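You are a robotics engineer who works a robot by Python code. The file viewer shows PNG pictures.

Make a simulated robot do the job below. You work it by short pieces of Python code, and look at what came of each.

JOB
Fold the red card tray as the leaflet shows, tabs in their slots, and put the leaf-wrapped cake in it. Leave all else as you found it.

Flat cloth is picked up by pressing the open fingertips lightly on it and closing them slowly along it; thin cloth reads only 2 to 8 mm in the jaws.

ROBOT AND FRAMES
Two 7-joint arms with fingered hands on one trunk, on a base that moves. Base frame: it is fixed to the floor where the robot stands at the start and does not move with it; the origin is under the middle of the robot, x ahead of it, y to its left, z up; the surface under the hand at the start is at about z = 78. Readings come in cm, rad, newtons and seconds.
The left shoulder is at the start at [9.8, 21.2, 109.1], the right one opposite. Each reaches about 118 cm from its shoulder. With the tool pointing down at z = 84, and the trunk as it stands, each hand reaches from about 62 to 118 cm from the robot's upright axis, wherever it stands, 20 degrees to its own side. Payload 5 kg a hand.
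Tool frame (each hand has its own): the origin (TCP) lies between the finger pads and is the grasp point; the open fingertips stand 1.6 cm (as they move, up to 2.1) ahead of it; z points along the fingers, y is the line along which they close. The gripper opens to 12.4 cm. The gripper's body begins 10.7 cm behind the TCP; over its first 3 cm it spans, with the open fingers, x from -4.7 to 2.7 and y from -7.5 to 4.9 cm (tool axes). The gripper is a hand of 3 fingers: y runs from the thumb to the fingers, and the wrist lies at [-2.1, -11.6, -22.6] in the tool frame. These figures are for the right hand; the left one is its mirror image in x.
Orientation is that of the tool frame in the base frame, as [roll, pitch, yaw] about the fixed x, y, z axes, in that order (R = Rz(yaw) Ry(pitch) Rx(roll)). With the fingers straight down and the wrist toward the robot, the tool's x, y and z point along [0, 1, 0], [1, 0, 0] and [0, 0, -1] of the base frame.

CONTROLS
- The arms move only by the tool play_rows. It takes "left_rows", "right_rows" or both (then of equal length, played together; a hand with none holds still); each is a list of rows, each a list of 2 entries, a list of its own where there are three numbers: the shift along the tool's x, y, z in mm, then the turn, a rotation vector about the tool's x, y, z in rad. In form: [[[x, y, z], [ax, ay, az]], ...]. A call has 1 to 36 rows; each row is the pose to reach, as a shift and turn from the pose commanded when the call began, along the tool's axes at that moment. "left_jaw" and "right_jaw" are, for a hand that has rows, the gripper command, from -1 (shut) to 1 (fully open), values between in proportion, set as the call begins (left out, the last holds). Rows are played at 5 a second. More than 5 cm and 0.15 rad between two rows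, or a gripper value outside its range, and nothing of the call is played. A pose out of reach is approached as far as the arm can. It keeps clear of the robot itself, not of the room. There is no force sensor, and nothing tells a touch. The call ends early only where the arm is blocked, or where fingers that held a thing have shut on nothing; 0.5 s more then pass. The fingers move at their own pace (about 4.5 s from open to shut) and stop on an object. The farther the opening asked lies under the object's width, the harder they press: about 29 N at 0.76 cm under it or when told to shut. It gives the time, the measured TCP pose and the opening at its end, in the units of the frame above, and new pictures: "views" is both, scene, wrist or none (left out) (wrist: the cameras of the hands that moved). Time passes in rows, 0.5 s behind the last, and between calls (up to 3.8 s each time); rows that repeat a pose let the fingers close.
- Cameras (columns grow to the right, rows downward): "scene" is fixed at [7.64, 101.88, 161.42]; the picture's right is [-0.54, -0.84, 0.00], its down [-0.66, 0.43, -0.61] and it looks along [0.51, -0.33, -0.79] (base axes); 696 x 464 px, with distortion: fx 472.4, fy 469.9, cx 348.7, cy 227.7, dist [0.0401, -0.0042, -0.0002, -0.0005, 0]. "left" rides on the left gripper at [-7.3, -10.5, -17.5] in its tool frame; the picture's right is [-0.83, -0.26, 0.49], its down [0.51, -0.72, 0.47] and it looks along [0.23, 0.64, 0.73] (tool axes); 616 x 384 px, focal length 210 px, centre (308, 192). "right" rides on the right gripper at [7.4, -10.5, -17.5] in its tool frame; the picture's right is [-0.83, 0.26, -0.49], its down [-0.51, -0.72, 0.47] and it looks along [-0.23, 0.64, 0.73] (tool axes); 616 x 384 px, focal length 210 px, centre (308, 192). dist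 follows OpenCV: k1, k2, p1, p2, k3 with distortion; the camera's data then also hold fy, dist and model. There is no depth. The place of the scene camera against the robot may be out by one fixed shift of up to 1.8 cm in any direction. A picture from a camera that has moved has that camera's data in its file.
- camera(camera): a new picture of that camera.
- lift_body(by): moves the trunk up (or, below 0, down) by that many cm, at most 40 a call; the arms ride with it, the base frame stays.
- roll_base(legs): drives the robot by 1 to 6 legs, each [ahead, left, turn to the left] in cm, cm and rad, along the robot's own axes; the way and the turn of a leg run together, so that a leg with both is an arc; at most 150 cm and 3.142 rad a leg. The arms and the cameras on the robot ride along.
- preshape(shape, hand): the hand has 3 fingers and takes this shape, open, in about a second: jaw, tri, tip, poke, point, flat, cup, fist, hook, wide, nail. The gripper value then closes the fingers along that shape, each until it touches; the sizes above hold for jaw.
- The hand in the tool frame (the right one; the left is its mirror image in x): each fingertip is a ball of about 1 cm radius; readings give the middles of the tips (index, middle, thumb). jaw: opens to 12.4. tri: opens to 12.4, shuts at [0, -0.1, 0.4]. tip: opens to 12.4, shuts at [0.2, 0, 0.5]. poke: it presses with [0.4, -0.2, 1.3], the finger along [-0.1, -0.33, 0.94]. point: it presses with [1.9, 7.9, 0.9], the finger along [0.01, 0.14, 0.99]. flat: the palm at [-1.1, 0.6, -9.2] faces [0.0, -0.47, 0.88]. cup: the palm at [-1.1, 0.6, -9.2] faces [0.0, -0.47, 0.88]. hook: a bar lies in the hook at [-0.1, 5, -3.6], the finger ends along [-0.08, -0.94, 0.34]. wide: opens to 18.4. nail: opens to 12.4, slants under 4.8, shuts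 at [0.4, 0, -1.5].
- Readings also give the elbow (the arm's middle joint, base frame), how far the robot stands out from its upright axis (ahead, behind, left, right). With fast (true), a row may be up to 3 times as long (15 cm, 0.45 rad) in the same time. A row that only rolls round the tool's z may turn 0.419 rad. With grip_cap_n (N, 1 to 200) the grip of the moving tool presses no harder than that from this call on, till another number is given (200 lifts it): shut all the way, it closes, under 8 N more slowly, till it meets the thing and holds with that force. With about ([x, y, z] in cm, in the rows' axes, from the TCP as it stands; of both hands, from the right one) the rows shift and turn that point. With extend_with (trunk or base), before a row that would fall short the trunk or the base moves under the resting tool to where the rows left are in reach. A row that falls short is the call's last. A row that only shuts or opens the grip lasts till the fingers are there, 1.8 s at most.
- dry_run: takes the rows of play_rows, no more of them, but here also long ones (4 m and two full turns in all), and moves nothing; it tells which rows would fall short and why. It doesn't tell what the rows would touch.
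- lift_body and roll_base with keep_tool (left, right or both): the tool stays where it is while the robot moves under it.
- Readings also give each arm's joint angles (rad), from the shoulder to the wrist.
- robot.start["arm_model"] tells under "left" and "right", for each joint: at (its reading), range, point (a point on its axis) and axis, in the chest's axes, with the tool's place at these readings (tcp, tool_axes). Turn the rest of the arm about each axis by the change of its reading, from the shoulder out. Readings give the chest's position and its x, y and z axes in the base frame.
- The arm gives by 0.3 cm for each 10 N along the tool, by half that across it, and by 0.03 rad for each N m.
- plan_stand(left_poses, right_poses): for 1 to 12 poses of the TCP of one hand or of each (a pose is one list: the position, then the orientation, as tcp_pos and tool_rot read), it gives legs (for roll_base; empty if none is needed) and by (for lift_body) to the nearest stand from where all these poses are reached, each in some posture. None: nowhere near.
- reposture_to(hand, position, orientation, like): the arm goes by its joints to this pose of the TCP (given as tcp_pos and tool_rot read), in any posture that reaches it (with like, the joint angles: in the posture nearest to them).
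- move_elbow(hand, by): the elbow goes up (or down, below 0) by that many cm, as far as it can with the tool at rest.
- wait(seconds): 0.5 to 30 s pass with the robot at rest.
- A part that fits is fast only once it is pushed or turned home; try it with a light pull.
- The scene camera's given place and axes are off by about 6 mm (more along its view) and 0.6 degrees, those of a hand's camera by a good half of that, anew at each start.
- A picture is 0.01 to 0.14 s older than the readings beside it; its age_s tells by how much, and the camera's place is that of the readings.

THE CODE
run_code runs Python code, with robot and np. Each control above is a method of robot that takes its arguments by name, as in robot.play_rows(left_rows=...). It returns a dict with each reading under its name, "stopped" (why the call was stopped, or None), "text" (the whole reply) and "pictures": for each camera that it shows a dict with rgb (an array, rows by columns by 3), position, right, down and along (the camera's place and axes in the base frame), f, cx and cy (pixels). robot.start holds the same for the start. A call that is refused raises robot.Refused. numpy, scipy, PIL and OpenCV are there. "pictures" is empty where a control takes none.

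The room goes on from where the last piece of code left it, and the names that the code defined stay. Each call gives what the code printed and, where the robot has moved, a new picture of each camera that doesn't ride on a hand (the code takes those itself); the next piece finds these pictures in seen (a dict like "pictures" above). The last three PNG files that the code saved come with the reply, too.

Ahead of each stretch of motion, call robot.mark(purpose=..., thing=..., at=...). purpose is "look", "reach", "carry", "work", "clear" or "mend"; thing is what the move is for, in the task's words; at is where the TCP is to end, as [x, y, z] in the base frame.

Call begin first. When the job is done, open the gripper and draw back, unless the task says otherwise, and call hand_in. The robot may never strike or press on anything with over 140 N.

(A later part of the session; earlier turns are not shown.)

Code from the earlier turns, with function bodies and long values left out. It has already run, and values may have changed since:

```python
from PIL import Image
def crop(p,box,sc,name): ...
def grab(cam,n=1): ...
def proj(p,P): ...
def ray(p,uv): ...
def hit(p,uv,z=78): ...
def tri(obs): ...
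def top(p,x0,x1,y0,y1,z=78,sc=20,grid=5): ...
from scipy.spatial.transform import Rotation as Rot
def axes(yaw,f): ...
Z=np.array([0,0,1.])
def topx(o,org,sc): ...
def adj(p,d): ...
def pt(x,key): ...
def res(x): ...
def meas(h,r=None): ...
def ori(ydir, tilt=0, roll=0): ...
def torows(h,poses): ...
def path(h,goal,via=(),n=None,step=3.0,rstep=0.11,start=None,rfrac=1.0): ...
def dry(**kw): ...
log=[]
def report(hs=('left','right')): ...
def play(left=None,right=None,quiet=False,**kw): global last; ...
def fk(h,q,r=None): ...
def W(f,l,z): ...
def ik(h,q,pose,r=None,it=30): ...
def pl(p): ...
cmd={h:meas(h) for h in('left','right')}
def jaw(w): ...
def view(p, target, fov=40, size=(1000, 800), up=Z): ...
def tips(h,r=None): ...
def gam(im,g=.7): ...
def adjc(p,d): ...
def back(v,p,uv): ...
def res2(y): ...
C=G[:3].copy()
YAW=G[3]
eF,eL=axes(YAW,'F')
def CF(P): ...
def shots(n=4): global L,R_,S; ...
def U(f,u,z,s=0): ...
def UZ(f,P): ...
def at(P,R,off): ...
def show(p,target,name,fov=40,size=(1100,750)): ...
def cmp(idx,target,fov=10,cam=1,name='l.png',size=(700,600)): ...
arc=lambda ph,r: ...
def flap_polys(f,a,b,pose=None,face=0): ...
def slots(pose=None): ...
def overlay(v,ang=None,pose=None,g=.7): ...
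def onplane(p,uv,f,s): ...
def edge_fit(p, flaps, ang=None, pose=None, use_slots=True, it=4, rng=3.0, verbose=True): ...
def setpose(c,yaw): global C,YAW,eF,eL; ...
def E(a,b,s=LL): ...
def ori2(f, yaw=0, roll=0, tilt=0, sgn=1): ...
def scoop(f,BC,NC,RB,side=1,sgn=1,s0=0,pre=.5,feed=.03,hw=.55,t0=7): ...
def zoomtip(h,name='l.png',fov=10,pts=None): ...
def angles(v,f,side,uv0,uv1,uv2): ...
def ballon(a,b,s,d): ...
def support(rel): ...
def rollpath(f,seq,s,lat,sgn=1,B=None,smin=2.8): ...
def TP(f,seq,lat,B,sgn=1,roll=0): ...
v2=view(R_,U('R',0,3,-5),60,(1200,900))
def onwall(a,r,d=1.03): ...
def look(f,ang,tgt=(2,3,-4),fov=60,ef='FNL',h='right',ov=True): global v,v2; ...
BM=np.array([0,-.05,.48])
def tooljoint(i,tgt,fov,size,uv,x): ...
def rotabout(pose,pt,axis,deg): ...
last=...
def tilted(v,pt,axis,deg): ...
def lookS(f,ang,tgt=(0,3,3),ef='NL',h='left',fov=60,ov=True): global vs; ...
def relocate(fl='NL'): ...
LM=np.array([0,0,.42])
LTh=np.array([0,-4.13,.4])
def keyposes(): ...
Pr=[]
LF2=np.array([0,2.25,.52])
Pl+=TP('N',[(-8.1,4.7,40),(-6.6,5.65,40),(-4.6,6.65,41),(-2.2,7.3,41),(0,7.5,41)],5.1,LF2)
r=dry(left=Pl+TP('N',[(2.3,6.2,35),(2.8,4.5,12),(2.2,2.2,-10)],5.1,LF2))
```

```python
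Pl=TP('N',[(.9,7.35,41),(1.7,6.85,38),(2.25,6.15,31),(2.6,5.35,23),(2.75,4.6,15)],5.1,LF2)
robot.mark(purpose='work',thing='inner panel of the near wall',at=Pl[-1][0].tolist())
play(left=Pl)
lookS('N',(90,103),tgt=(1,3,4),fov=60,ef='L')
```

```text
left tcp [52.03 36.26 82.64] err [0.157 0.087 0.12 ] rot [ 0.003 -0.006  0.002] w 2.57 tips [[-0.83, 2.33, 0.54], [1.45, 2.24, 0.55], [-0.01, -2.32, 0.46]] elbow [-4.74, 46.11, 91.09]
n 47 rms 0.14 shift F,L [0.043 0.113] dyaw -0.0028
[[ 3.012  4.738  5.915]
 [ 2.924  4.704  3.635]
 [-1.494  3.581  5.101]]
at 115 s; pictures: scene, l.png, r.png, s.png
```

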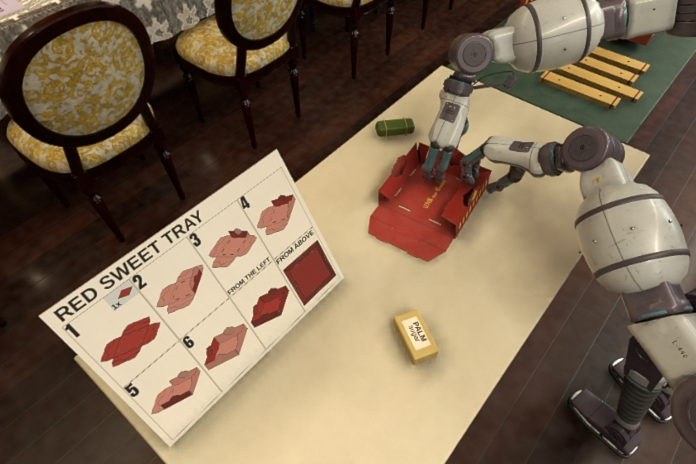

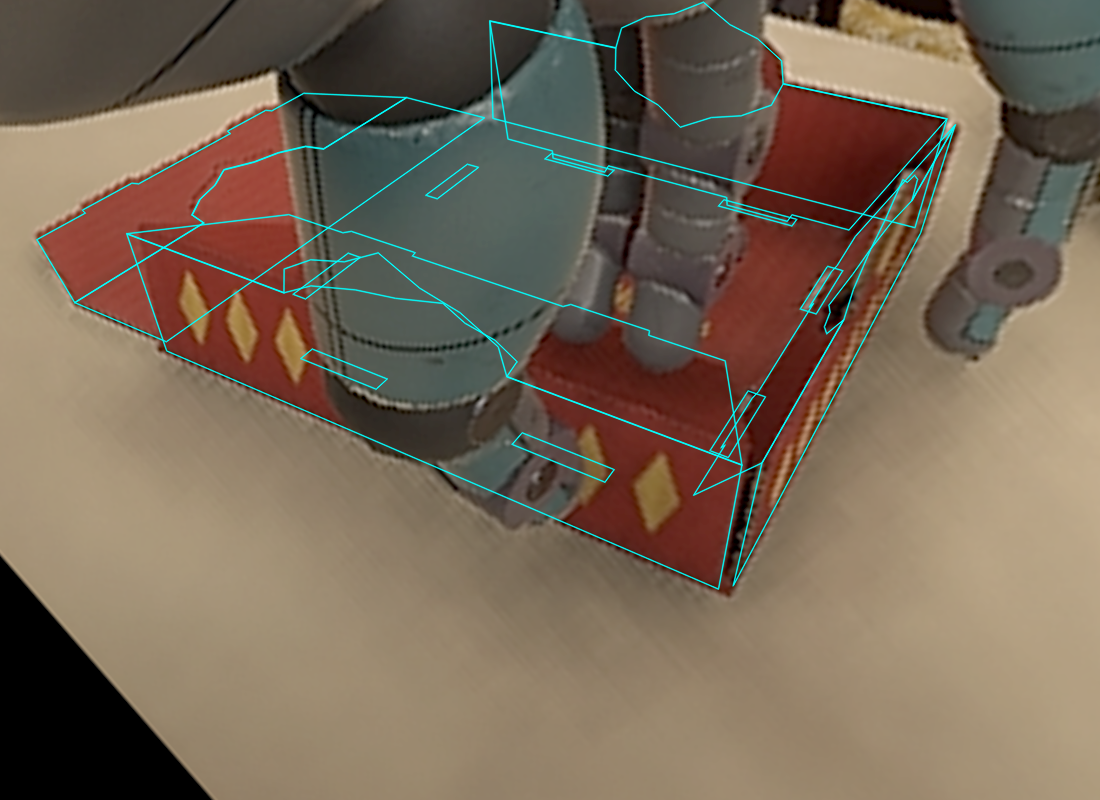

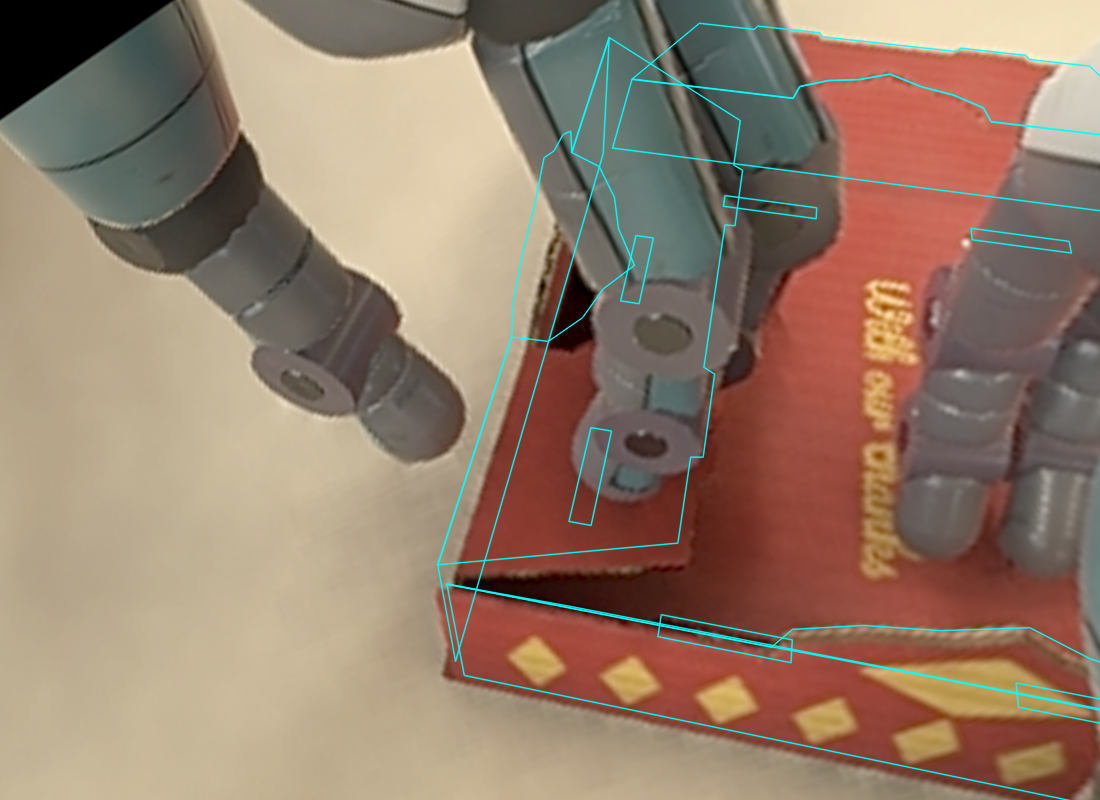

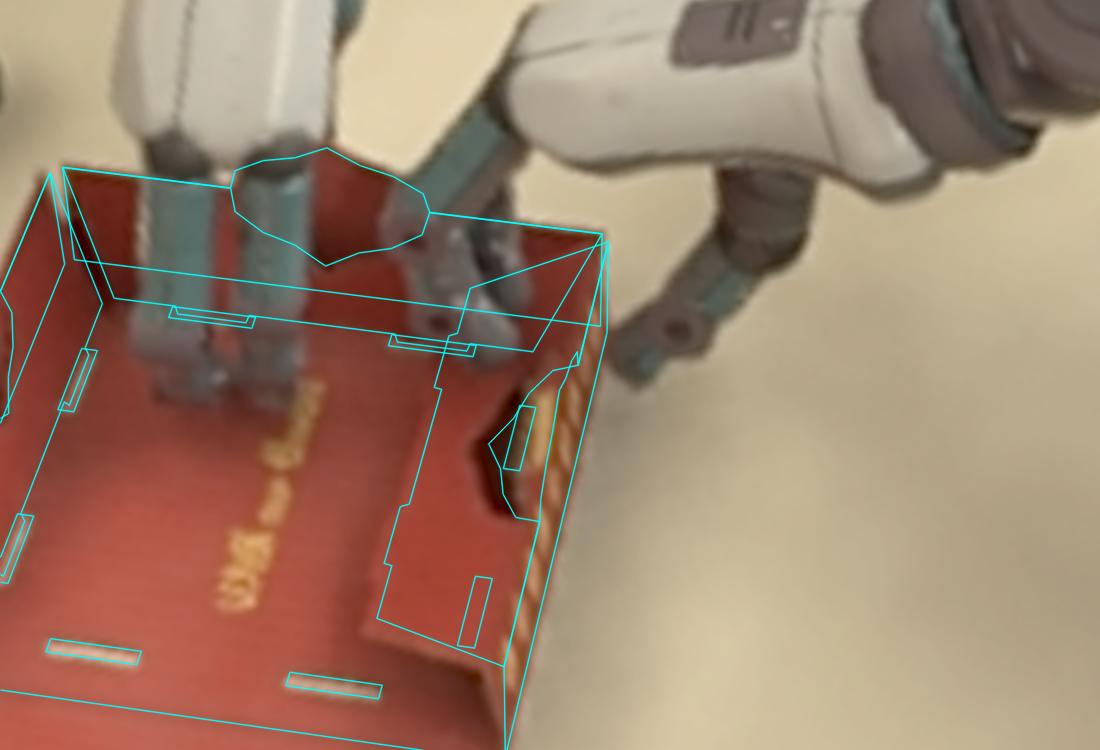

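```python
Pl=TP('N',[(.55,3.65,8),(.5,3.2,2),(.42,2.8,-3),(.35,2.45,-6),(.3,2.15,-7),(.3,2.0,-7)],5.1,LM)
robot.mark(purpose='work',thing='tabs of the near wall',at=Pl[-1][0].tolist())
play(left=Pl,left_jaw=jaw(1.0))
lookS('N',(89,154),tgt=(1,2,2),fov=50,ef='L')
Image.fromarray(gam(v2['rgb'],.5)).save('l.png')
```

```text
left tcp [51.92 36.12 80.79] err [ 0.129 -0.014  0.373] rot [-0.003 -0.005  0.002] w 1.47 tips [[-0.83, 1.18, 0.44], [1.63, 1.6, 0.46], [0.06, -1.53, 0.28]] elbow [3.04, 47.69, 91.66]
n 47 rms 0.14 shift F,L [0.026 0.116] dyaw -0.0043
[[ 1.583  2.218  5.999]
 [ 1.994  2.136  3.539]
 [-1.091  2.693  5.111]]
at 116 s; pictures: scene, r.png, s.png, l.png
```

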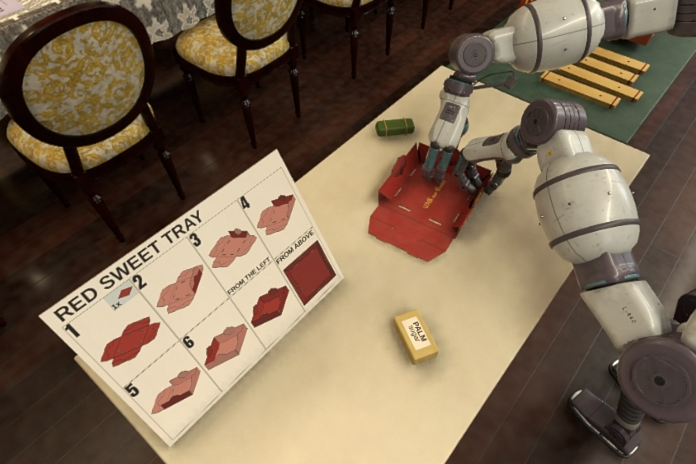

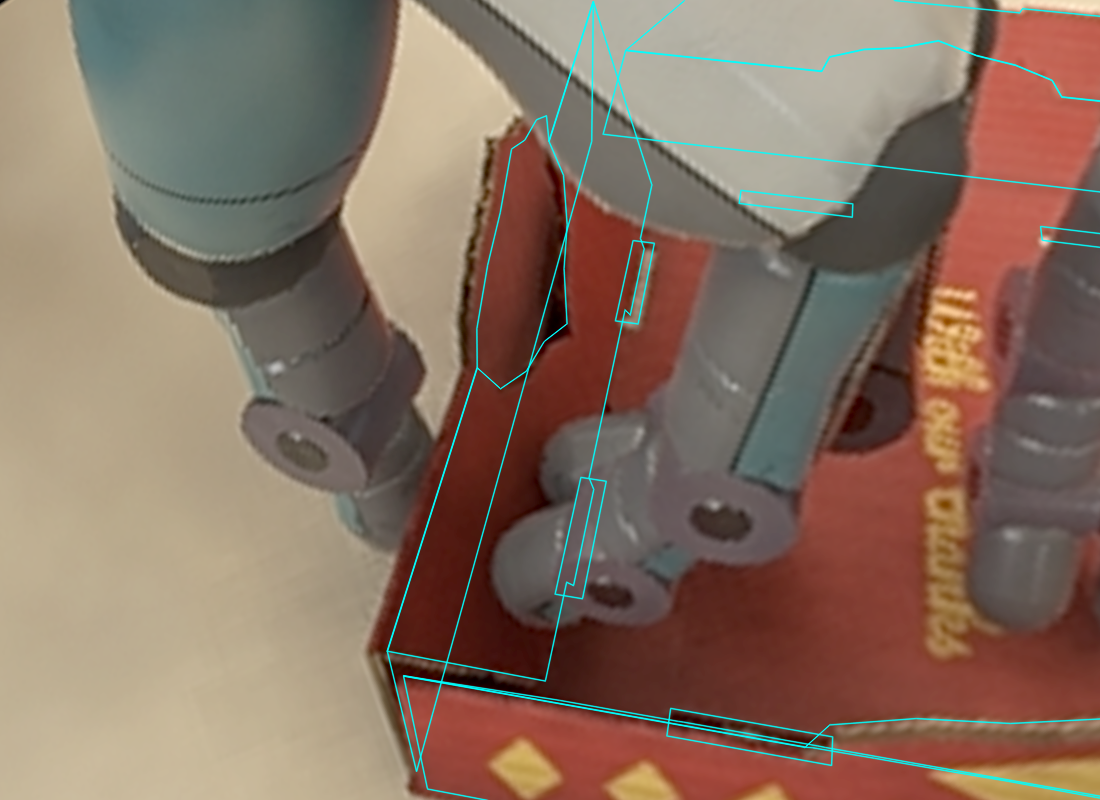

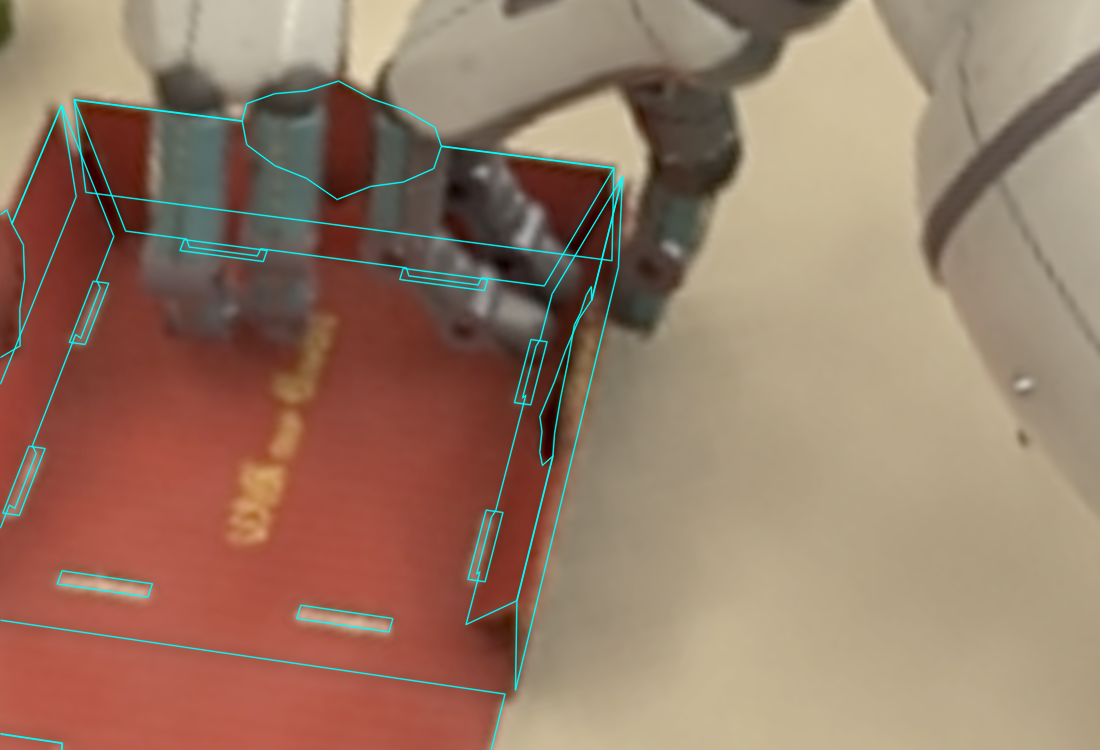

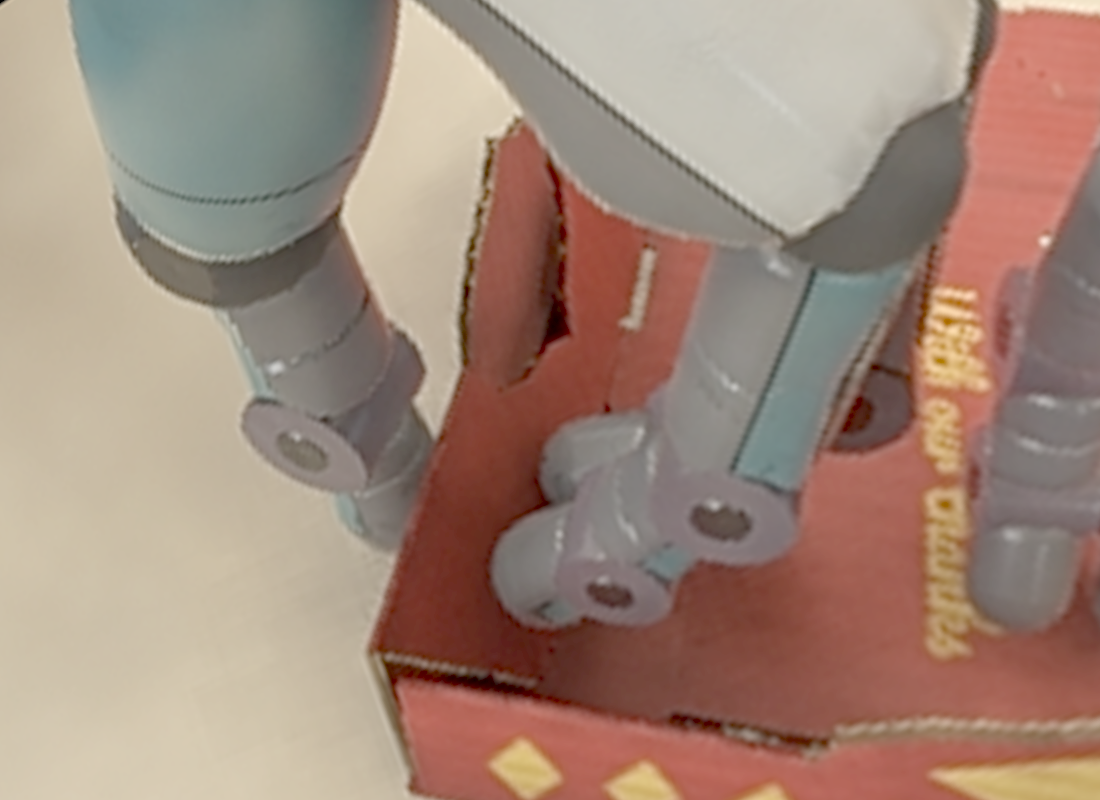

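```python
lookS('N',(89,154),tgt=(1,2,0),ef='L',ov=False)
print(last['text'])
print(UZ('N',tips('right')))
```

```text
n 47 rms 0.15 shift F,L [0.029 0.116] dyaw -0.0041
[[ 1.583  2.218  5.999]
 [ 1.994  2.136  3.539]
 [-1.091  2.693  5.111]]
t: 116.2
left_tcp_pos: [51.92, 36.12, 80.79]
left_tool_rot: [-3.023, 0.005, 2.014]
left_gripper_width: 1.47
left_shape: jaw
left_fingertips: [[-0.83, 1.18, 0.44], [1.63, 1.6, 0.46], [0.06, -1.53, 0.28]]
left_joint angles: [0.202, 0.595, -0.021, 2.192, 0.262, -1.553, 0.75]
left_elbow: [3.04, 47.69, 91.66]
right_tcp_pos: [62.67, 38.09, 80.16]
right_tool_rot: [-3.078, 0.001, -2.677]
right_gripper_width: 6.01
right_shape: jaw
right_fingertips: [[0.92, 3.98, 0.55], [-1.61, 3.94, 0.54], [-0.05, -4.19, 0.44]]
right_joint angles: [1.499, -0.232, -1.567, 0.836, 1.73, -1.07, -1.119]
right_elbow: [46.78, -6.68, 113.17]
left joints allow a turn about the tool's z of: [2.967, -1.222]
trunk travel left (down, up): [-50.0, 6.4]
robot x, y, heading: [0.09, 0.36, 0.006]
stands out: [76.0, 26.0, 56.8, 29.3]
chest position: [2.9, -0.16, 131.98]
chest axes: [[0.9428, 0.0005, -0.3333], [0.0, 1.0, 0.0016], [0.3333, -0.0015, 0.9428]]
[[10.013  1.357  4.067]
 [12.543  1.372  4.049]
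 [11.169  1.987 12.189]]
at 116 s; pictures: l.png, r.png, s.png
```

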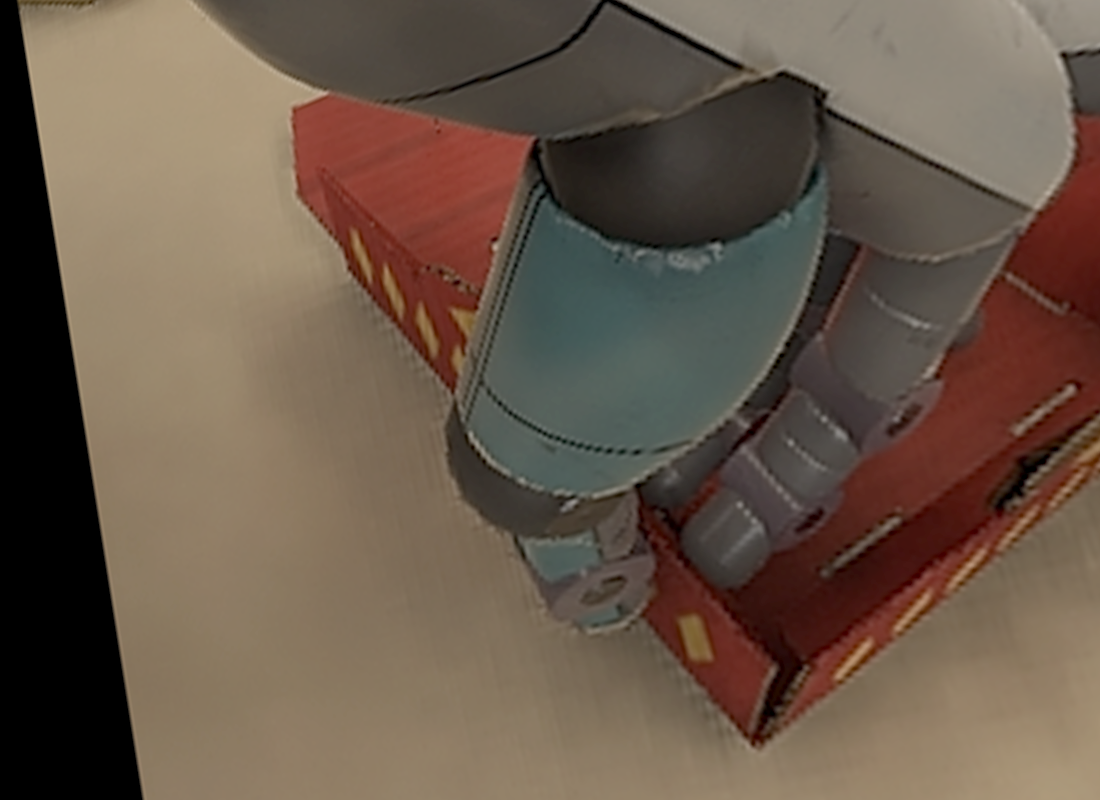

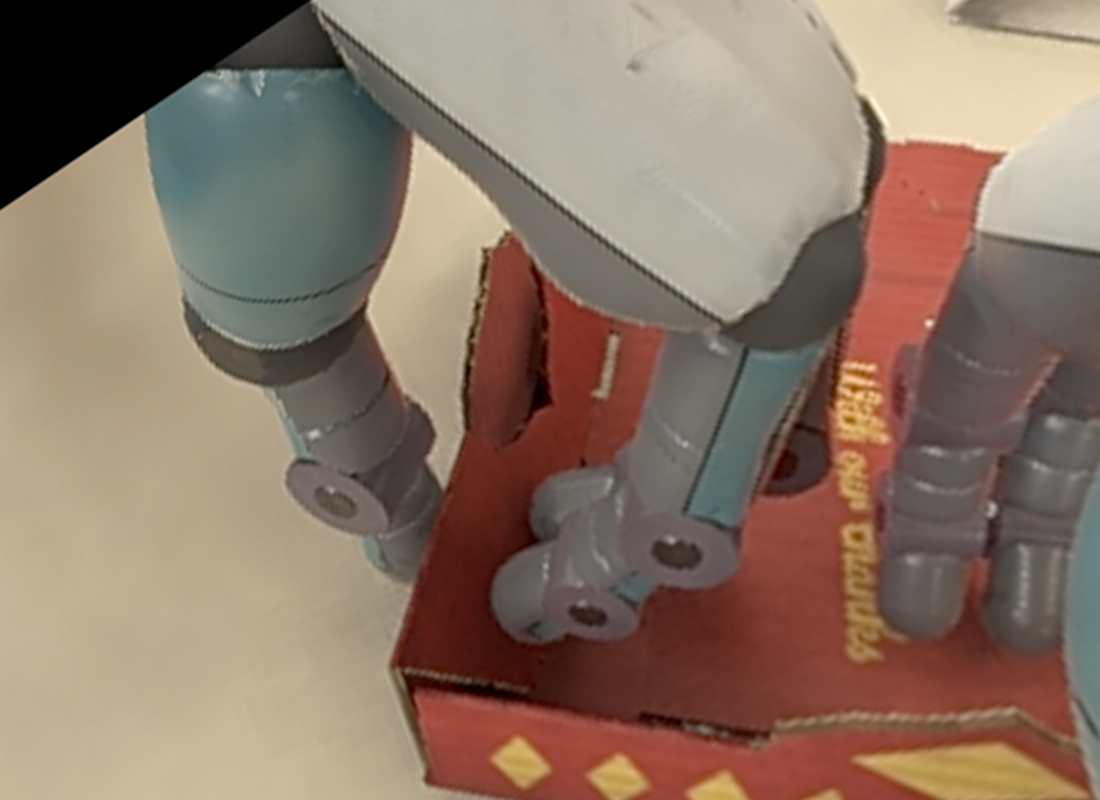

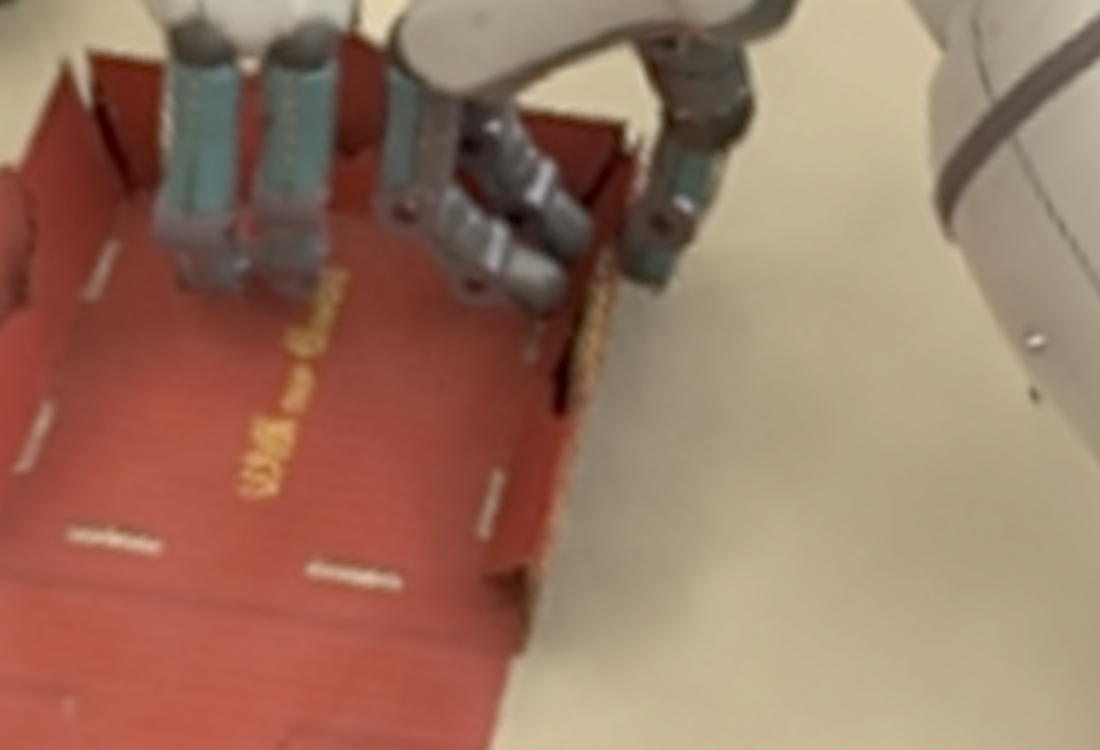

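```python
seq=[(.35,2.2,-7),(.35,2.5,-6),(.3,2.9,-5),(.25,3.5,-3),(.2,4.2,0)]
P=TP('N',seq,5.1,LM)
robot.mark(purpose='clear',thing='near wall of the red card tray',at=[float(x) for x in P[-1][0]])
play(left=P,left_jaw=jaw(3.6))
lookS('N',(89,154),tgt=(1,2,0),ef='L',ov=False)
```

```text
left tcp [51.9  36.11 82.69] err [0.246 0.041 0.07 ] rot [-0.003 -0.002  0.002] w 3.69 tips [[-0.89, 2.74, 0.48], [1.58, 2.76, 0.45], [0.04, -2.91, 0.31]] elbow [0.86, 47.71, 91.47]
n 47 rms 0.15 shift F,L [0.026 0.12 ] dyaw -0.0042
[[ 3.181  4.214  6.056]
 [ 3.197  4.236  3.585]
 [-2.471  4.379  5.134]]
at 118 s; pictures: scene, l.png, r.png, s.png
```

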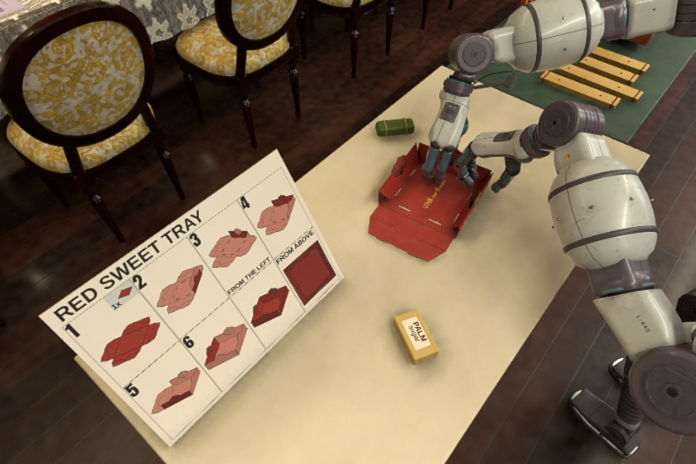

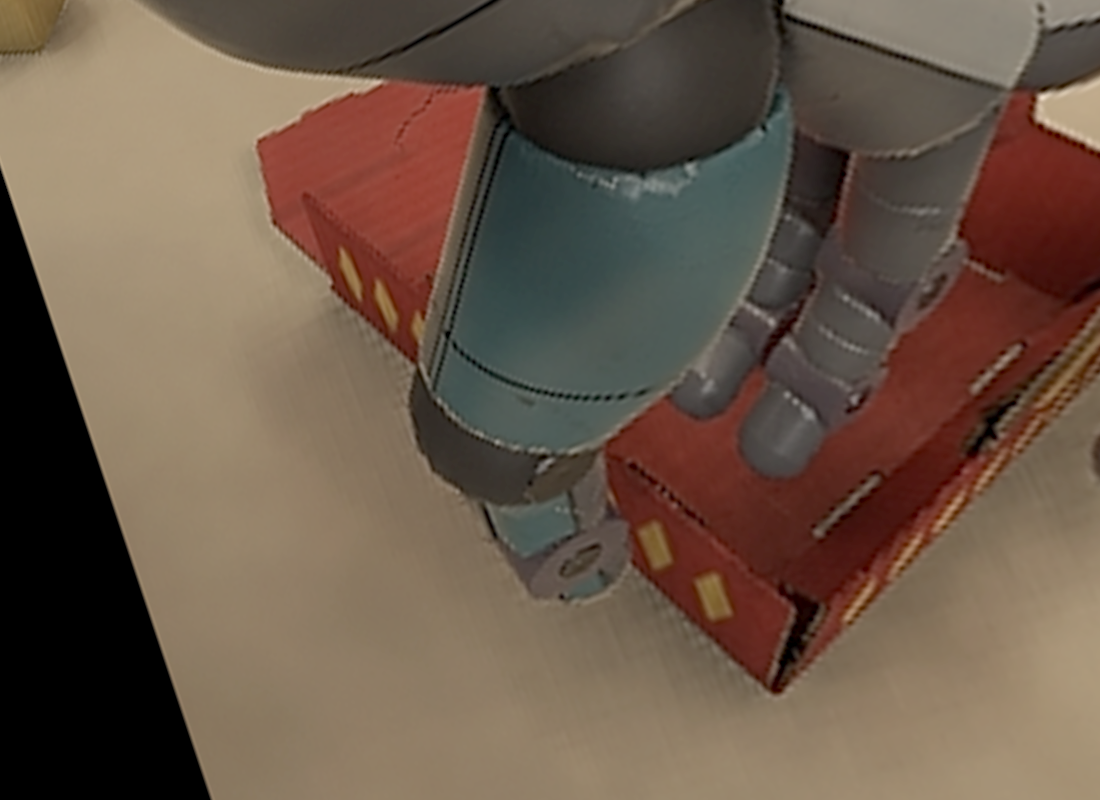

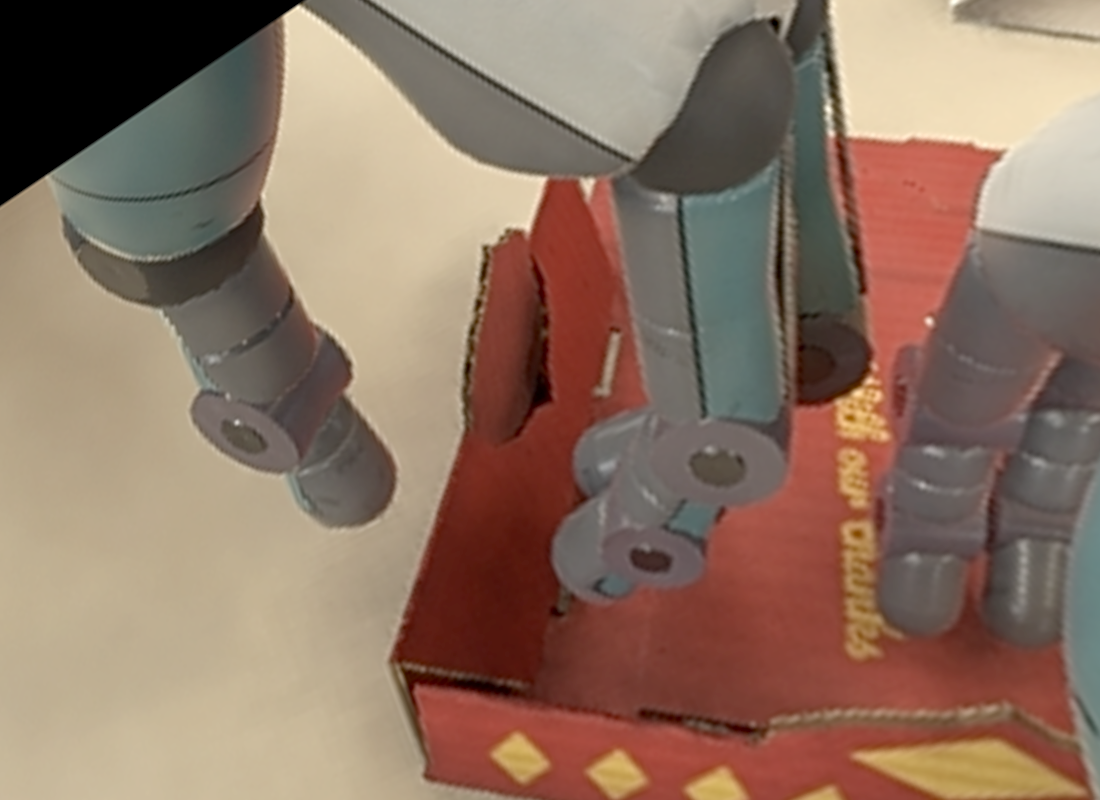

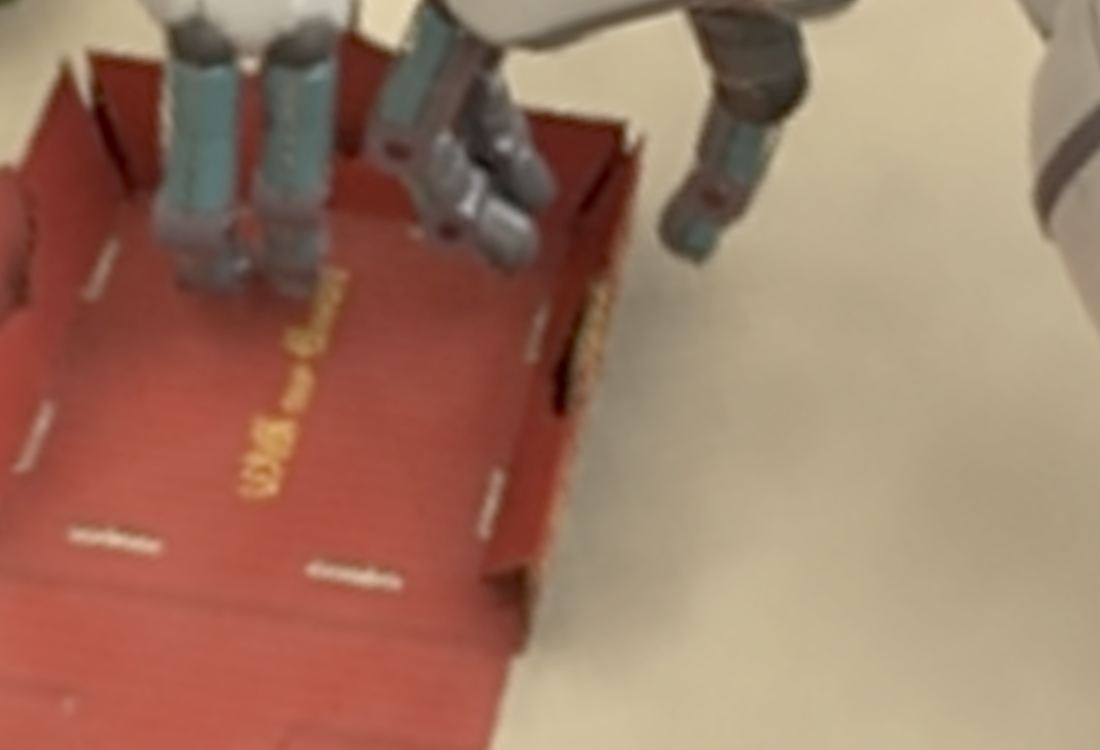

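```python
C0,YAW0=C.copy(),YAW
def simL(c,yaw,verbose=True):
    setpose(np.array(c),yaw)
    keys=[('hover',at(U('L',-11,6,0),ori2('L',0,0,41),LTh)),('low',at(U('L',-10.6,1.8,0),ori2('L',0,0,41),LTh)),('under',at(U('L',-5.5,1.5,0),ori2('L',0,0,41),LTh)),('up',at(U('L',-1.2,4.5,0),ori2('L',0,0,37),LTh)),
      ('hop',at(U('L',-9.1,4.9,5.1),ori2('L',0,0,40),LF2)),('over',at(U('L',.9,7.35,5.1),ori2('L',0,0,41),LF2)),('down',at(U('L',2.75,4.6,5.1),ori2('L',0,0,15),LF2)),('home',at(U('L',.3,2,5.1),ori2('L',0,0,-7),LM))]
    q=np.array(last['left_joint angles']);cur=cmd['left']
    for n,k in keys:
        for p in path('left',k,start=cur):q,e=ik('left',q,p)
        cur=k;pts=fk('left',q)[2]
        print('  ',n,np.round(q,2),'e',round(e,2),'elbow',np.round(pts[3]),'wrist',np.round(pts[5]))
    q=np.array(last['right_joint angles']);k=at(U('R',.35,2.4,-5.3),ori2('R',0,0,20),BM)
    for p in path('right',k):q,e=ik('right',q,p)
    pts=fk('right',q)[2];print('   R',np.round(q,2),round(e,2),'elbow',np.round(pts[3]),'wrist',np.round(pts[5]))
    setpose(C0,YAW0)
for c,y in[((58,33),.8),((57,36),.85),((60,36),.9),((58,30),.7),((60,40),1.0)]:
    print(c,y);simL(c,y)
```

```text
(58, 33) 0.8
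   hover [-1.15  1.41  0.67  1.88  0.45  0.7   0.54] e 0.02 elbow [ -1.  69. 128.] wrist [30. 63. 96.]
   low [-1.11  1.53  0.49  1.81  0.66  0.79  0.34] e 0.0 elbow [  5.  69. 128.] wrist [30. 63. 92.]
   under [-1.13  1.66  0.47  1.82  0.86  0.77  0.21] e 0.0 elbow [ 11.  69. 129.] wrist [34. 59. 92.]
   up [-1.04  1.65  0.51  1.91  0.84  0.56  0.27] e 0.0 elbow [ 11.  69. 129.] wrist [38. 56. 96.]
   hop [-1.1   1.41  0.46  1.89  0.55  0.74  0.34] e 0.02 elbow [ -1.  69. 127.] wrist [24. 62. 92.]
   over [-0.99  1.6   0.35  1.97  0.9   0.67  0.11] e 0.0 elbow [  8.  69. 129.] wrist [31. 55. 94.]
   down [-0.7   1.65  0.25  2.1   0.31  0.04  0.8 ] e 0.0 elbow [ 10.  69. 131.] wrist [ 37.  49. 101.]
   home [-0.68  2.07  0.13  2.1   0.48 -0.17  0.97] e 0.0 elbow [ 27.  63. 140.] wrist [ 43.  43. 104.]
   R [ 1.37  0.06 -1.36  0.96  2.04 -1.4  -1.66] 0.0 elbow [ 46. -21. 107.] wrist [76. 11. 98.]
(57, 36) 0.85
   hover [-1.15  1.34  0.67  1.87  0.43  0.7   0.56] e 0.01 elbow [ -4.  68. 128.] wrist [27. 65. 96.]
   low [-1.06  1.45  0.46  1.8   0.61  0.77  0.39] e 0.01 elbow [  1.  69. 128.] wrist [28. 65. 92.]
   under [-1.02  1.6   0.37  1.82  0.84  0.77  0.22] e 0.0 elbow [  8.  69. 129.] wrist [32. 61. 92.]
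   up [-0.94  1.58  0.43  1.91  0.78  0.55  0.31] e 0.0 elbow [  7.  69. 129.] wrist [36. 58. 96.]
   hop [-1.07  1.32  0.46  1.88  0.47  0.73  0.4 ] e 0.02 elbow [ -5.  68. 127.] wrist [22. 63. 92.]
   over [-0.8   1.45  0.24  1.97  0.72  0.6   0.24] e 0.0 elbow [  2.  69. 126.] wrist [29. 56. 94.]
   down [-1.14  1.53  0.72  2.1  -0.87  0.07  1.95] e 0.02 elbow [  6.  69. 129.] wrist [ 35.  51. 101.]
   home [-1.15  1.69  0.85  2.11 -2.01  0.48  3.  ] e 7.59 elbow [ 13.  68. 130.] wrist [ 43.  45. 106.]
   R [ 1.38 -0.03 -1.37  0.87  2.04 -1.44 -1.7 ] 0.0 elbow [ 46. -16. 108.] wrist [76. 15. 98.]
(60, 36) 0.9
   hover [-1.15  1.39  0.67  1.89  0.57  0.65  0.47] e 0.01 elbow [ -2.  68. 128.] wrist [29. 63. 96.]
   low [-1.09  1.51  0.47  1.81  0.77  0.75  0.28] e 0.01 elbow [  4.  69. 128.] wrist [29. 63. 92.]
   under [-1.1   1.65  0.44  1.82  0.98  0.76  0.14] e 0.0 elbow [ 11.  69. 129.] wrist [33. 60. 92.]
   up [-1.01  1.64  0.48  1.9   0.98  0.55  0.18] e 0.0 elbow [ 11.  69. 129.] wrist [37. 57. 96.]
   hop [-1.09  1.39  0.45  1.9   0.67  0.7   0.26] e 0.02 elbow [ -2.  68. 127.] wrist [24. 61. 92.]
   over [-0.93  1.6   0.3   1.96  1.05  0.67  0.01] e 0.0 elbow [  8.  69. 129.] wrist [31. 55. 94.]
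   down [-1.15  1.6   0.74  2.07  1.02 -0.02  0.13] e 0.35 elbow [  9.  69. 129.] wrist [ 38.  50. 101.]
   home [-1.11  1.76  0.77  2.07  1.1  -0.45  0.21] e 0.0 elbow [ 16.  68. 130.] wrist [ 44.  45. 104.]
   R [ 1.43 -0.16 -1.36  0.58  2.04 -1.56 -1.85] 0.0 elbow [ 47. -10. 110.] wrist [80. 16. 98.]
(58, 30) 0.7
   hover [-1.15  1.48  0.67  1.84  0.41  0.75  0.58] e 0.01 elbow [  3.  69. 128.] wrist [33. 63. 96.]
   low [-1.15  1.61  0.52  1.77  0.62  0.83  0.38] e 0.02 elbow [  9.  69. 129.] wrist [33. 63. 92.]
   under [-1.15  1.73  0.49  1.79  0.8   0.8   0.26] e 0.02 elbow [ 14.  68. 129.] wrist [37. 59. 92.]
   up [-1.05  1.73  0.51  1.89  0.78  0.6   0.32] e 0.0 elbow [ 14.  68. 130.] wrist [40. 55. 96.]
   hop [-1.06  1.48  0.42  1.85  0.49  0.79  0.4 ] e 0.02 elbow [  2.  69. 128.] wrist [27. 62. 92.]
   over [-1.04  1.67  0.4   1.94  0.83  0.7   0.17] e 0.0 elbow [ 12.  69. 129.] wrist [34. 54. 94.]
   down [-0.76  1.75  0.27  2.08  0.56  0.11  0.55] e 0.0 elbow [ 15.  68. 133.] wrist [ 39.  48. 101.]
   home [-0.73  2.1   0.19  2.1   0.7  -0.15  0.69] e 0.0 elbow [ 28.  62. 140.] wrist [ 44.  42. 104.]
   R [ 1.34  0.18 -1.36  1.15  2.03 -1.29 -1.56] 0.02 elbow [ 45. -27. 106.] wrist [74.  7. 98.]
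(60, 40) 1.0
   hover [-1.15  1.32  0.67  1.9   0.62  0.62  0.42] e 0.02 elbow [ -5.  68. 128.] wrist [27. 64. 96.]
   low [-1.04  1.42  0.45  1.83  0.79  0.71  0.26] e 0.01 elbow [  0.  69. 127.] wrist [27. 64. 92.]
   under [-0.97  1.58  0.32  1.83  1.04  0.74  0.1 ] e 0.0 elbow [  7.  69. 129.] wrist [31. 61. 92.]
   up [-0.9   1.57  0.39  1.9   1.03  0.52  0.14] e 0.0 elbow [  7.  69. 129.] wrist [36. 58. 96.]
   hop [-1.06  1.3   0.44  1.92  0.69  0.66  0.25] e 0.02 elbow [ -6.  68. 126.] wrist [21. 61. 92.]
   over [-0.72  1.43  0.18  1.97  0.95  0.55  0.07] e 0.0 elbow [  1.  69. 125.] wrist [30. 56. 94.]
   down [-0.58  1.49  0.22  2.07  1.02 -0.09  0.13] e 0.01 elbow [  5.  69. 127.] wrist [ 36.  52. 101.]
   home [ 0.18  1.31 -0.3   2.05  1.11 -0.78 -0.01] e 0.0 elbow [  6.  67. 118.] wrist [ 43.  47. 104.]
   R [ 1.51 -0.4  -1.36  0.03  2.01 -1.72 -2.16] 2.16 elbow [ 44.   1. 115.] wrist [82. 16. 99.]
at 118 s; pictures: none, as the robot has not moved
```

```python
for a,b in zip(log[:-1],log[1:]):
    for h in('left','right'):
        qa,qb=np.array(a[h+'_joint angles']),np.array(b[h+'_joint angles'])
        if np.abs(qa-qb).max()>.45:
            q=qa.copy()
            for p in path(h,meas(h,b),start=meas(h,a)):q,e=ik(h,q,p,b)
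            print(h,b['t'],'from',np.round(qa,2),'\n    real',np.round(qb,2),b[h+'_elbow'],'\n    pred',np.round(q,2),np.round(fk(h,q,b)[2][3],1))
```

```text
right 24.1 from [ 1.43 -0.01 -1.44  1.17  1.5  -1.05 -0.82] 
    real [ 1.09  0.17 -1.28  1.57  0.57 -0.75 -0.46] [38.12, -26.23, 97.18] 
    pred [ 1.25  0.2  -1.47  1.57  0.56 -0.66 -0.25] [ 42.5 -27.3 102. ]
right 26.6 from [ 1.09  0.17 -1.28  1.57  0.57 -0.75 -0.46] 
    real [ 1.31 -0.02 -1.28  1.01  1.63 -1.14 -1.18] [44.49, -17.0, 104.78] 
    pred [ 1.31 -0.02 -1.3   1.01  1.64 -1.13 -1.19] [ 44.8 -17.  105.2]
right 49.7 from [ 1.56 -0.25 -1.62  1.14  1.32 -1.3  -0.47] 
    real [ 1.26  0.09 -1.32  1.33  1.6  -0.93 -0.95] [43.48, -21.6, 102.54] 
    pred [ 1.27  0.08 -1.33  1.33  1.61 -0.93 -0.96] [ 43.6 -21.8 103.1]
right 56.2 from [ 1.17  0.01 -1.24  1.26  1.69 -0.89 -1.1 ] 
    real [ 1.5  -0.12 -1.59  1.24  1.38 -1.1  -0.56] [47.87, -11.97, 112.07] 
    pred [ 1.46 -0.12 -1.55  1.23  1.34 -1.13 -0.57] [ 47.3 -11.8 110.9]
left 72.7 from [ 0.01  0.59  0.46  2.07  0.78 -1.11  0.35] 
    real [ 1.2   0.6  -0.4   0.86  0.71 -1.74  0.19] [37.73, 46.71, 107.29] 
    pred [ 1.2   0.59 -0.39  0.86  0.7  -1.75  0.19] [ 37.8  46.7 107.2]
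left 86.5 from [ 0.8   0.75 -0.22  1.52  0.78 -1.81  0.48] 
    real [ 1.18  0.64 -0.36  0.82  0.71 -1.7   0.15] [36.31, 48.6, 107.96] 
    pred [ 1.18  0.64 -0.37  0.83  0.71 -1.7   0.15] [ 36.3  48.8 107.9]
left 88.4 from [ 1.18  0.64 -0.36  0.82  0.71 -1.7   0.15] 
    real [ 0.78  0.8  -0.21  1.43  0.79 -1.68  0.4 ] [22.63, 54.74, 101.74] 
    pred [ 0.78  0.79 -0.2   1.43  0.78 -1.68  0.39] [ 22.6  54.6 102. ]
left 101.4 from [ 0.25  0.8   0.04  1.92  0.32 -1.18  0.77] 
    real [-0.41  0.22  0.06  2.35 -0.97 -0.63  1.24] [-24.41, 31.76, 94.84] 
    pred [-0.41  0.18  0.08  2.35 -0.95 -0.59  1.19] [-24.6  29.9  94.5]
left 114.4 from [-0.21  0.33 -0.03  2.3  -0.83 -0.76  1.13] 
    real [ 0.02  0.55 -0.04  2.3  -0.15 -1.24  0.86] [-4.74, 46.11, 91.09] 
    pred [ 0.02  0.54 -0.03  2.3  -0.15 -1.23  0.85] [-4.9 45.7 91.4]
at 118 s; pictures: none, as the robot has not moved
```

```python
def keysL(lat=5.1):
    return [('hover',at(U('L',-11,6,0),ori2('L',0,0,41),LTh)),('low',at(U('L',-10.6,1.8,0),ori2('L',0,0,41),LTh)),('under',at(U('L',-5.5,1.5,0),ori2('L',0,0,41),LTh)),('up',at(U('L',-1.2,4.5,0),ori2('L',0,0,37),LTh)),
      ('hop',at(U('L',-9.1,4.9,lat),ori2('L',0,0,40),LF2)),('over',at(U('L',.9,7.35,lat),ori2('L',0,0,41),LF2)),('down',at(U('L',2.75,4.6,lat),ori2('L',0,0,15),LF2)),('home',at(U('L',.3,2,lat),ori2('L',0,0,-7),LM))]
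def simL(c,yaw,first=None,lat=5.1):
    setpose(np.array(c),yaw)
    keys=keysL(lat)
    if first is not None:keys=[('via',at(U('L',first[0],12,0),ori2('L',first[2],0,first[1]),LTh))]+keys
    q=np.array(last['left_joint angles']);cur=cmd['left']
    for n,k in keys:
        m=9
        for p in path('left',k,start=cur):q,e=ik('left',q,p);m=min(m,abs(q[5]))
        cur=k;pts=fk('left',q)[2]
        print('  ',n,np.round(q,2),'e',round(e,2),'minq6',round(m,2),'elbow',np.round(pts[3]),'wrist',np.round(pts[5]))
    q=np.array(last['right_joint angles']);k=at(U('R',.35,2.4,-5.3),ori2('R',0,0,20),BM)
    for p in path('right',k):q,e=ik('right',q,p)
    pts=fk('right',q)[2];print('   R',np.round(q,2),round(e,2),'elbow',np.round(pts[3]),'wrist',np.round(pts[5]))
    setpose(C0,YAW0)
for c,y in[((58,33),.8),((60,36),.9),((60,36),1.1),((58,40),1.1)]:
    print(c,y);simL(c,y,(-3,0,0))
```

```text
(58, 33) 0.8
   via [ 0.12  1.12  0.08  2.1   1.34 -1.05 -0.38] e 0.01 minq6 1.04 elbow [  4.  64. 111.] wrist [ 45.  48. 113.]
   hover [-0.19  0.59  0.57  1.88  2.05 -1.06 -1.38] e 0.0 minq6 0.9 elbow [-12.  49.  97.] wrist [30. 63. 96.]
   low [-0.16  0.56  0.52  1.81  2.04 -1.07 -1.46] e 0.0 minq6 1.07 elbow [-11.  48.  95.] wrist [30. 63. 92.]
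   under [-0.09  0.56  0.43  1.82  1.98 -1.   -1.41] e 0.0 minq6 1.0 elbow [-9. 48. 94.] wrist [34. 59. 92.]
   up [-0.05  0.65  0.35  1.91  1.85 -0.89 -1.23] e 0.0 minq6 0.89 elbow [-6. 51. 95.] wrist [38. 56. 96.]
   hop [-0.29  0.5   0.58  1.89  2.05 -1.08 -1.5 ] e 0.02 minq6 0.91 elbow [-17.  46.  97.] wrist [24. 62. 92.]
   over [-0.17  0.54  0.42  1.97  1.93 -0.93 -1.35] e 0.02 minq6 0.93 elbow [-12.  47.  95.] wrist [31. 55. 94.]
   down [-0.14  0.87  0.21  2.1   1.41 -0.83 -0.72] e 0.0 minq6 0.8 elbow [ -6.  58. 103.] wrist [ 37.  49. 101.]
   home [ 0.12  0.99 -0.07  2.1   1.09 -1.11 -0.33] e 0.0 minq6 0.85 elbow [  2.  61. 105.] wrist [ 43.  43. 104.]
   R [ 1.37  0.06 -1.36  0.96  2.04 -1.4  -1.66] 0.0 elbow [ 46. -21. 107.] wrist [76. 11. 98.]
(60, 36) 0.9
   via [ 0.12  1.1   0.11  2.07  1.3  -1.06 -0.32] e 0.01 minq6 1.05 elbow [  4.  64. 110.] wrist [ 46.  50. 113.]
   hover [-0.19  0.56  0.6   1.89  2.   -1.   -1.34] e 0.0 minq6 0.87 elbow [-13.  48.  96.] wrist [29. 63. 96.]
   low [-0.16  0.53  0.55  1.81  1.99 -1.01 -1.42] e 0.0 minq6 1.01 elbow [-12.  47.  94.] wrist [29. 63. 92.]
   under [-0.09  0.53  0.46  1.82  1.93 -0.95 -1.37] e 0.0 minq6 0.95 elbow [-9. 47. 93.] wrist [33. 60. 92.]
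   up [-0.04  0.63  0.37  1.9   1.8  -0.84 -1.17] e 0.0 minq6 0.84 elbow [-6. 50. 95.] wrist [37. 57. 96.]
   hop [-0.28  0.46  0.6   1.9   2.   -1.02 -1.46] e 0.02 minq6 0.86 elbow [-17.  44.  96.] wrist [24. 61. 92.]
   over [-0.16  0.51  0.44  1.96  1.88 -0.87 -1.3 ] e 0.02 minq6 0.87 elbow [-12.  46.  94.] wrist [31. 55. 94.]
   down [-0.12  0.84  0.23  2.07  1.33 -0.82 -0.63] e 0.0 minq6 0.77 elbow [ -6.  57. 102.] wrist [ 38.  50. 101.]
   home [ 0.13  0.97 -0.04  2.07  1.06 -1.12 -0.27] e 0.0 minq6 0.84 elbow [  3.  60. 104.] wrist [ 44.  45. 104.]
   R [ 1.43 -0.16 -1.36  0.58  2.04 -1.56 -1.85] 0.0 elbow [ 47. -10. 110.] wrist [80. 16. 98.]
(60, 36) 1.1
   via [ 0.08  1.03  0.15  2.16  1.09 -1.1  -0.04] e 0.01 minq6 1.1 elbow [  2.  62. 107.] wrist [ 43.  47. 113.]
   hover [-0.33  0.49  0.58  2.06  1.91 -0.71 -1.25] e 0.0 minq6 0.63 elbow [-19.  45.  97.] wrist [24. 57. 96.]
   low [-0.29  0.45  0.53  1.99  1.92 -0.74 -1.35] e 0.0 minq6 0.72 elbow [-18.  44.  95.] wrist [25. 56. 92.]
   under [-0.21  0.49  0.43  1.97  1.84 -0.66 -1.28] e 0.0 minq6 0.66 elbow [-14.  45.  94.] wrist [29. 54. 92.]
   up [-0.17  0.65  0.33  2.03  1.63 -0.54 -0.96] e 0.0 minq6 0.54 elbow [-10.  51.  97.] wrist [34. 52. 96.]
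   hop [-0.41  0.39  0.54  2.07  1.93 -0.72 -1.41] e 0.0 minq6 0.55 elbow [-23.  41.  97.] wrist [19. 53. 92.]
   over [-0.27  0.51  0.37  2.09  1.74 -0.54 -1.17] e 0.0 minq6 0.54 elbow [-16.  46.  96.] wrist [28. 49. 94.]
   down [-0.14  0.77  0.21  2.18  1.   -0.78 -0.28] e 0.0 minq6 0.47 elbow [ -8.  55. 100.] wrist [ 35.  45. 101.]
   home [ 0.12  0.86 -0.01  2.13  0.87 -1.19 -0.04] e 0.0 minq6 0.83 elbow [  2.  57. 100.] wrist [ 43.  41. 104.]
   R [ 1.48 -0.34 -1.3   0.25  1.93 -1.8  -2.09] 7.14 elbow [ 45.  -2. 114.] wrist [81. 19. 99.]
(58, 40) 1.1
   via [-0.08  1.06  0.31  2.14  1.17 -1.05 -0.13] e 0.01 minq6 1.05 elbow [ -1.  63. 109.] wrist [ 41.  51. 113.]
   hover [-0.32  0.45  0.68  2.01  1.94 -0.85 -1.29] e 0.0 minq6 0.75 elbow [-19.  44.  96.] wrist [22. 61. 96.]
   low [-0.28  0.42  0.63  1.93  1.94 -0.86 -1.38] e 0.0 minq6 0.85 elbow [-18.  42.  95.] wrist [23. 60. 92.]
   under [-0.21  0.45  0.54  1.93  1.87 -0.79 -1.32] e 0.0 minq6 0.79 elbow [-15.  43.  94.] wrist [27. 58. 92.]
   up [-0.18  0.57  0.45  1.99  1.7  -0.68 -1.06] e 0.0 minq6 0.68 elbow [-12.  48.  96.] wrist [32. 56. 96.]
   hop [-0.39  0.34  0.65  2.02  1.95 -0.86 -1.43] e 0.0 minq6 0.69 elbow [-23.  39.  96.] wrist [17. 57. 92.]
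   over [-0.27  0.43  0.49  2.06  1.79 -0.7  -1.23] e 0.0 minq6 0.7 elbow [-17.  43.  94.] wrist [26. 53. 94.]
   down [-0.22  0.75  0.33  2.15  1.13 -0.78 -0.42] e 0.0 minq6 0.62 elbow [-11.  55. 101.] wrist [ 33.  49. 101.]
   home [ 0.01  0.89  0.1   2.12  0.94 -1.15 -0.12] e 0.0 minq6 0.83 elbow [ -2.  59. 102.] wrist [ 41.  45. 104.]
   R [ 1.48 -0.4  -1.32  0.21  1.95 -1.77 -2.08] 7.06 elbow [ 44.   1. 114.] wrist [79. 23. 99.]
at 118 s; pictures: none, as the robot has not moved
```

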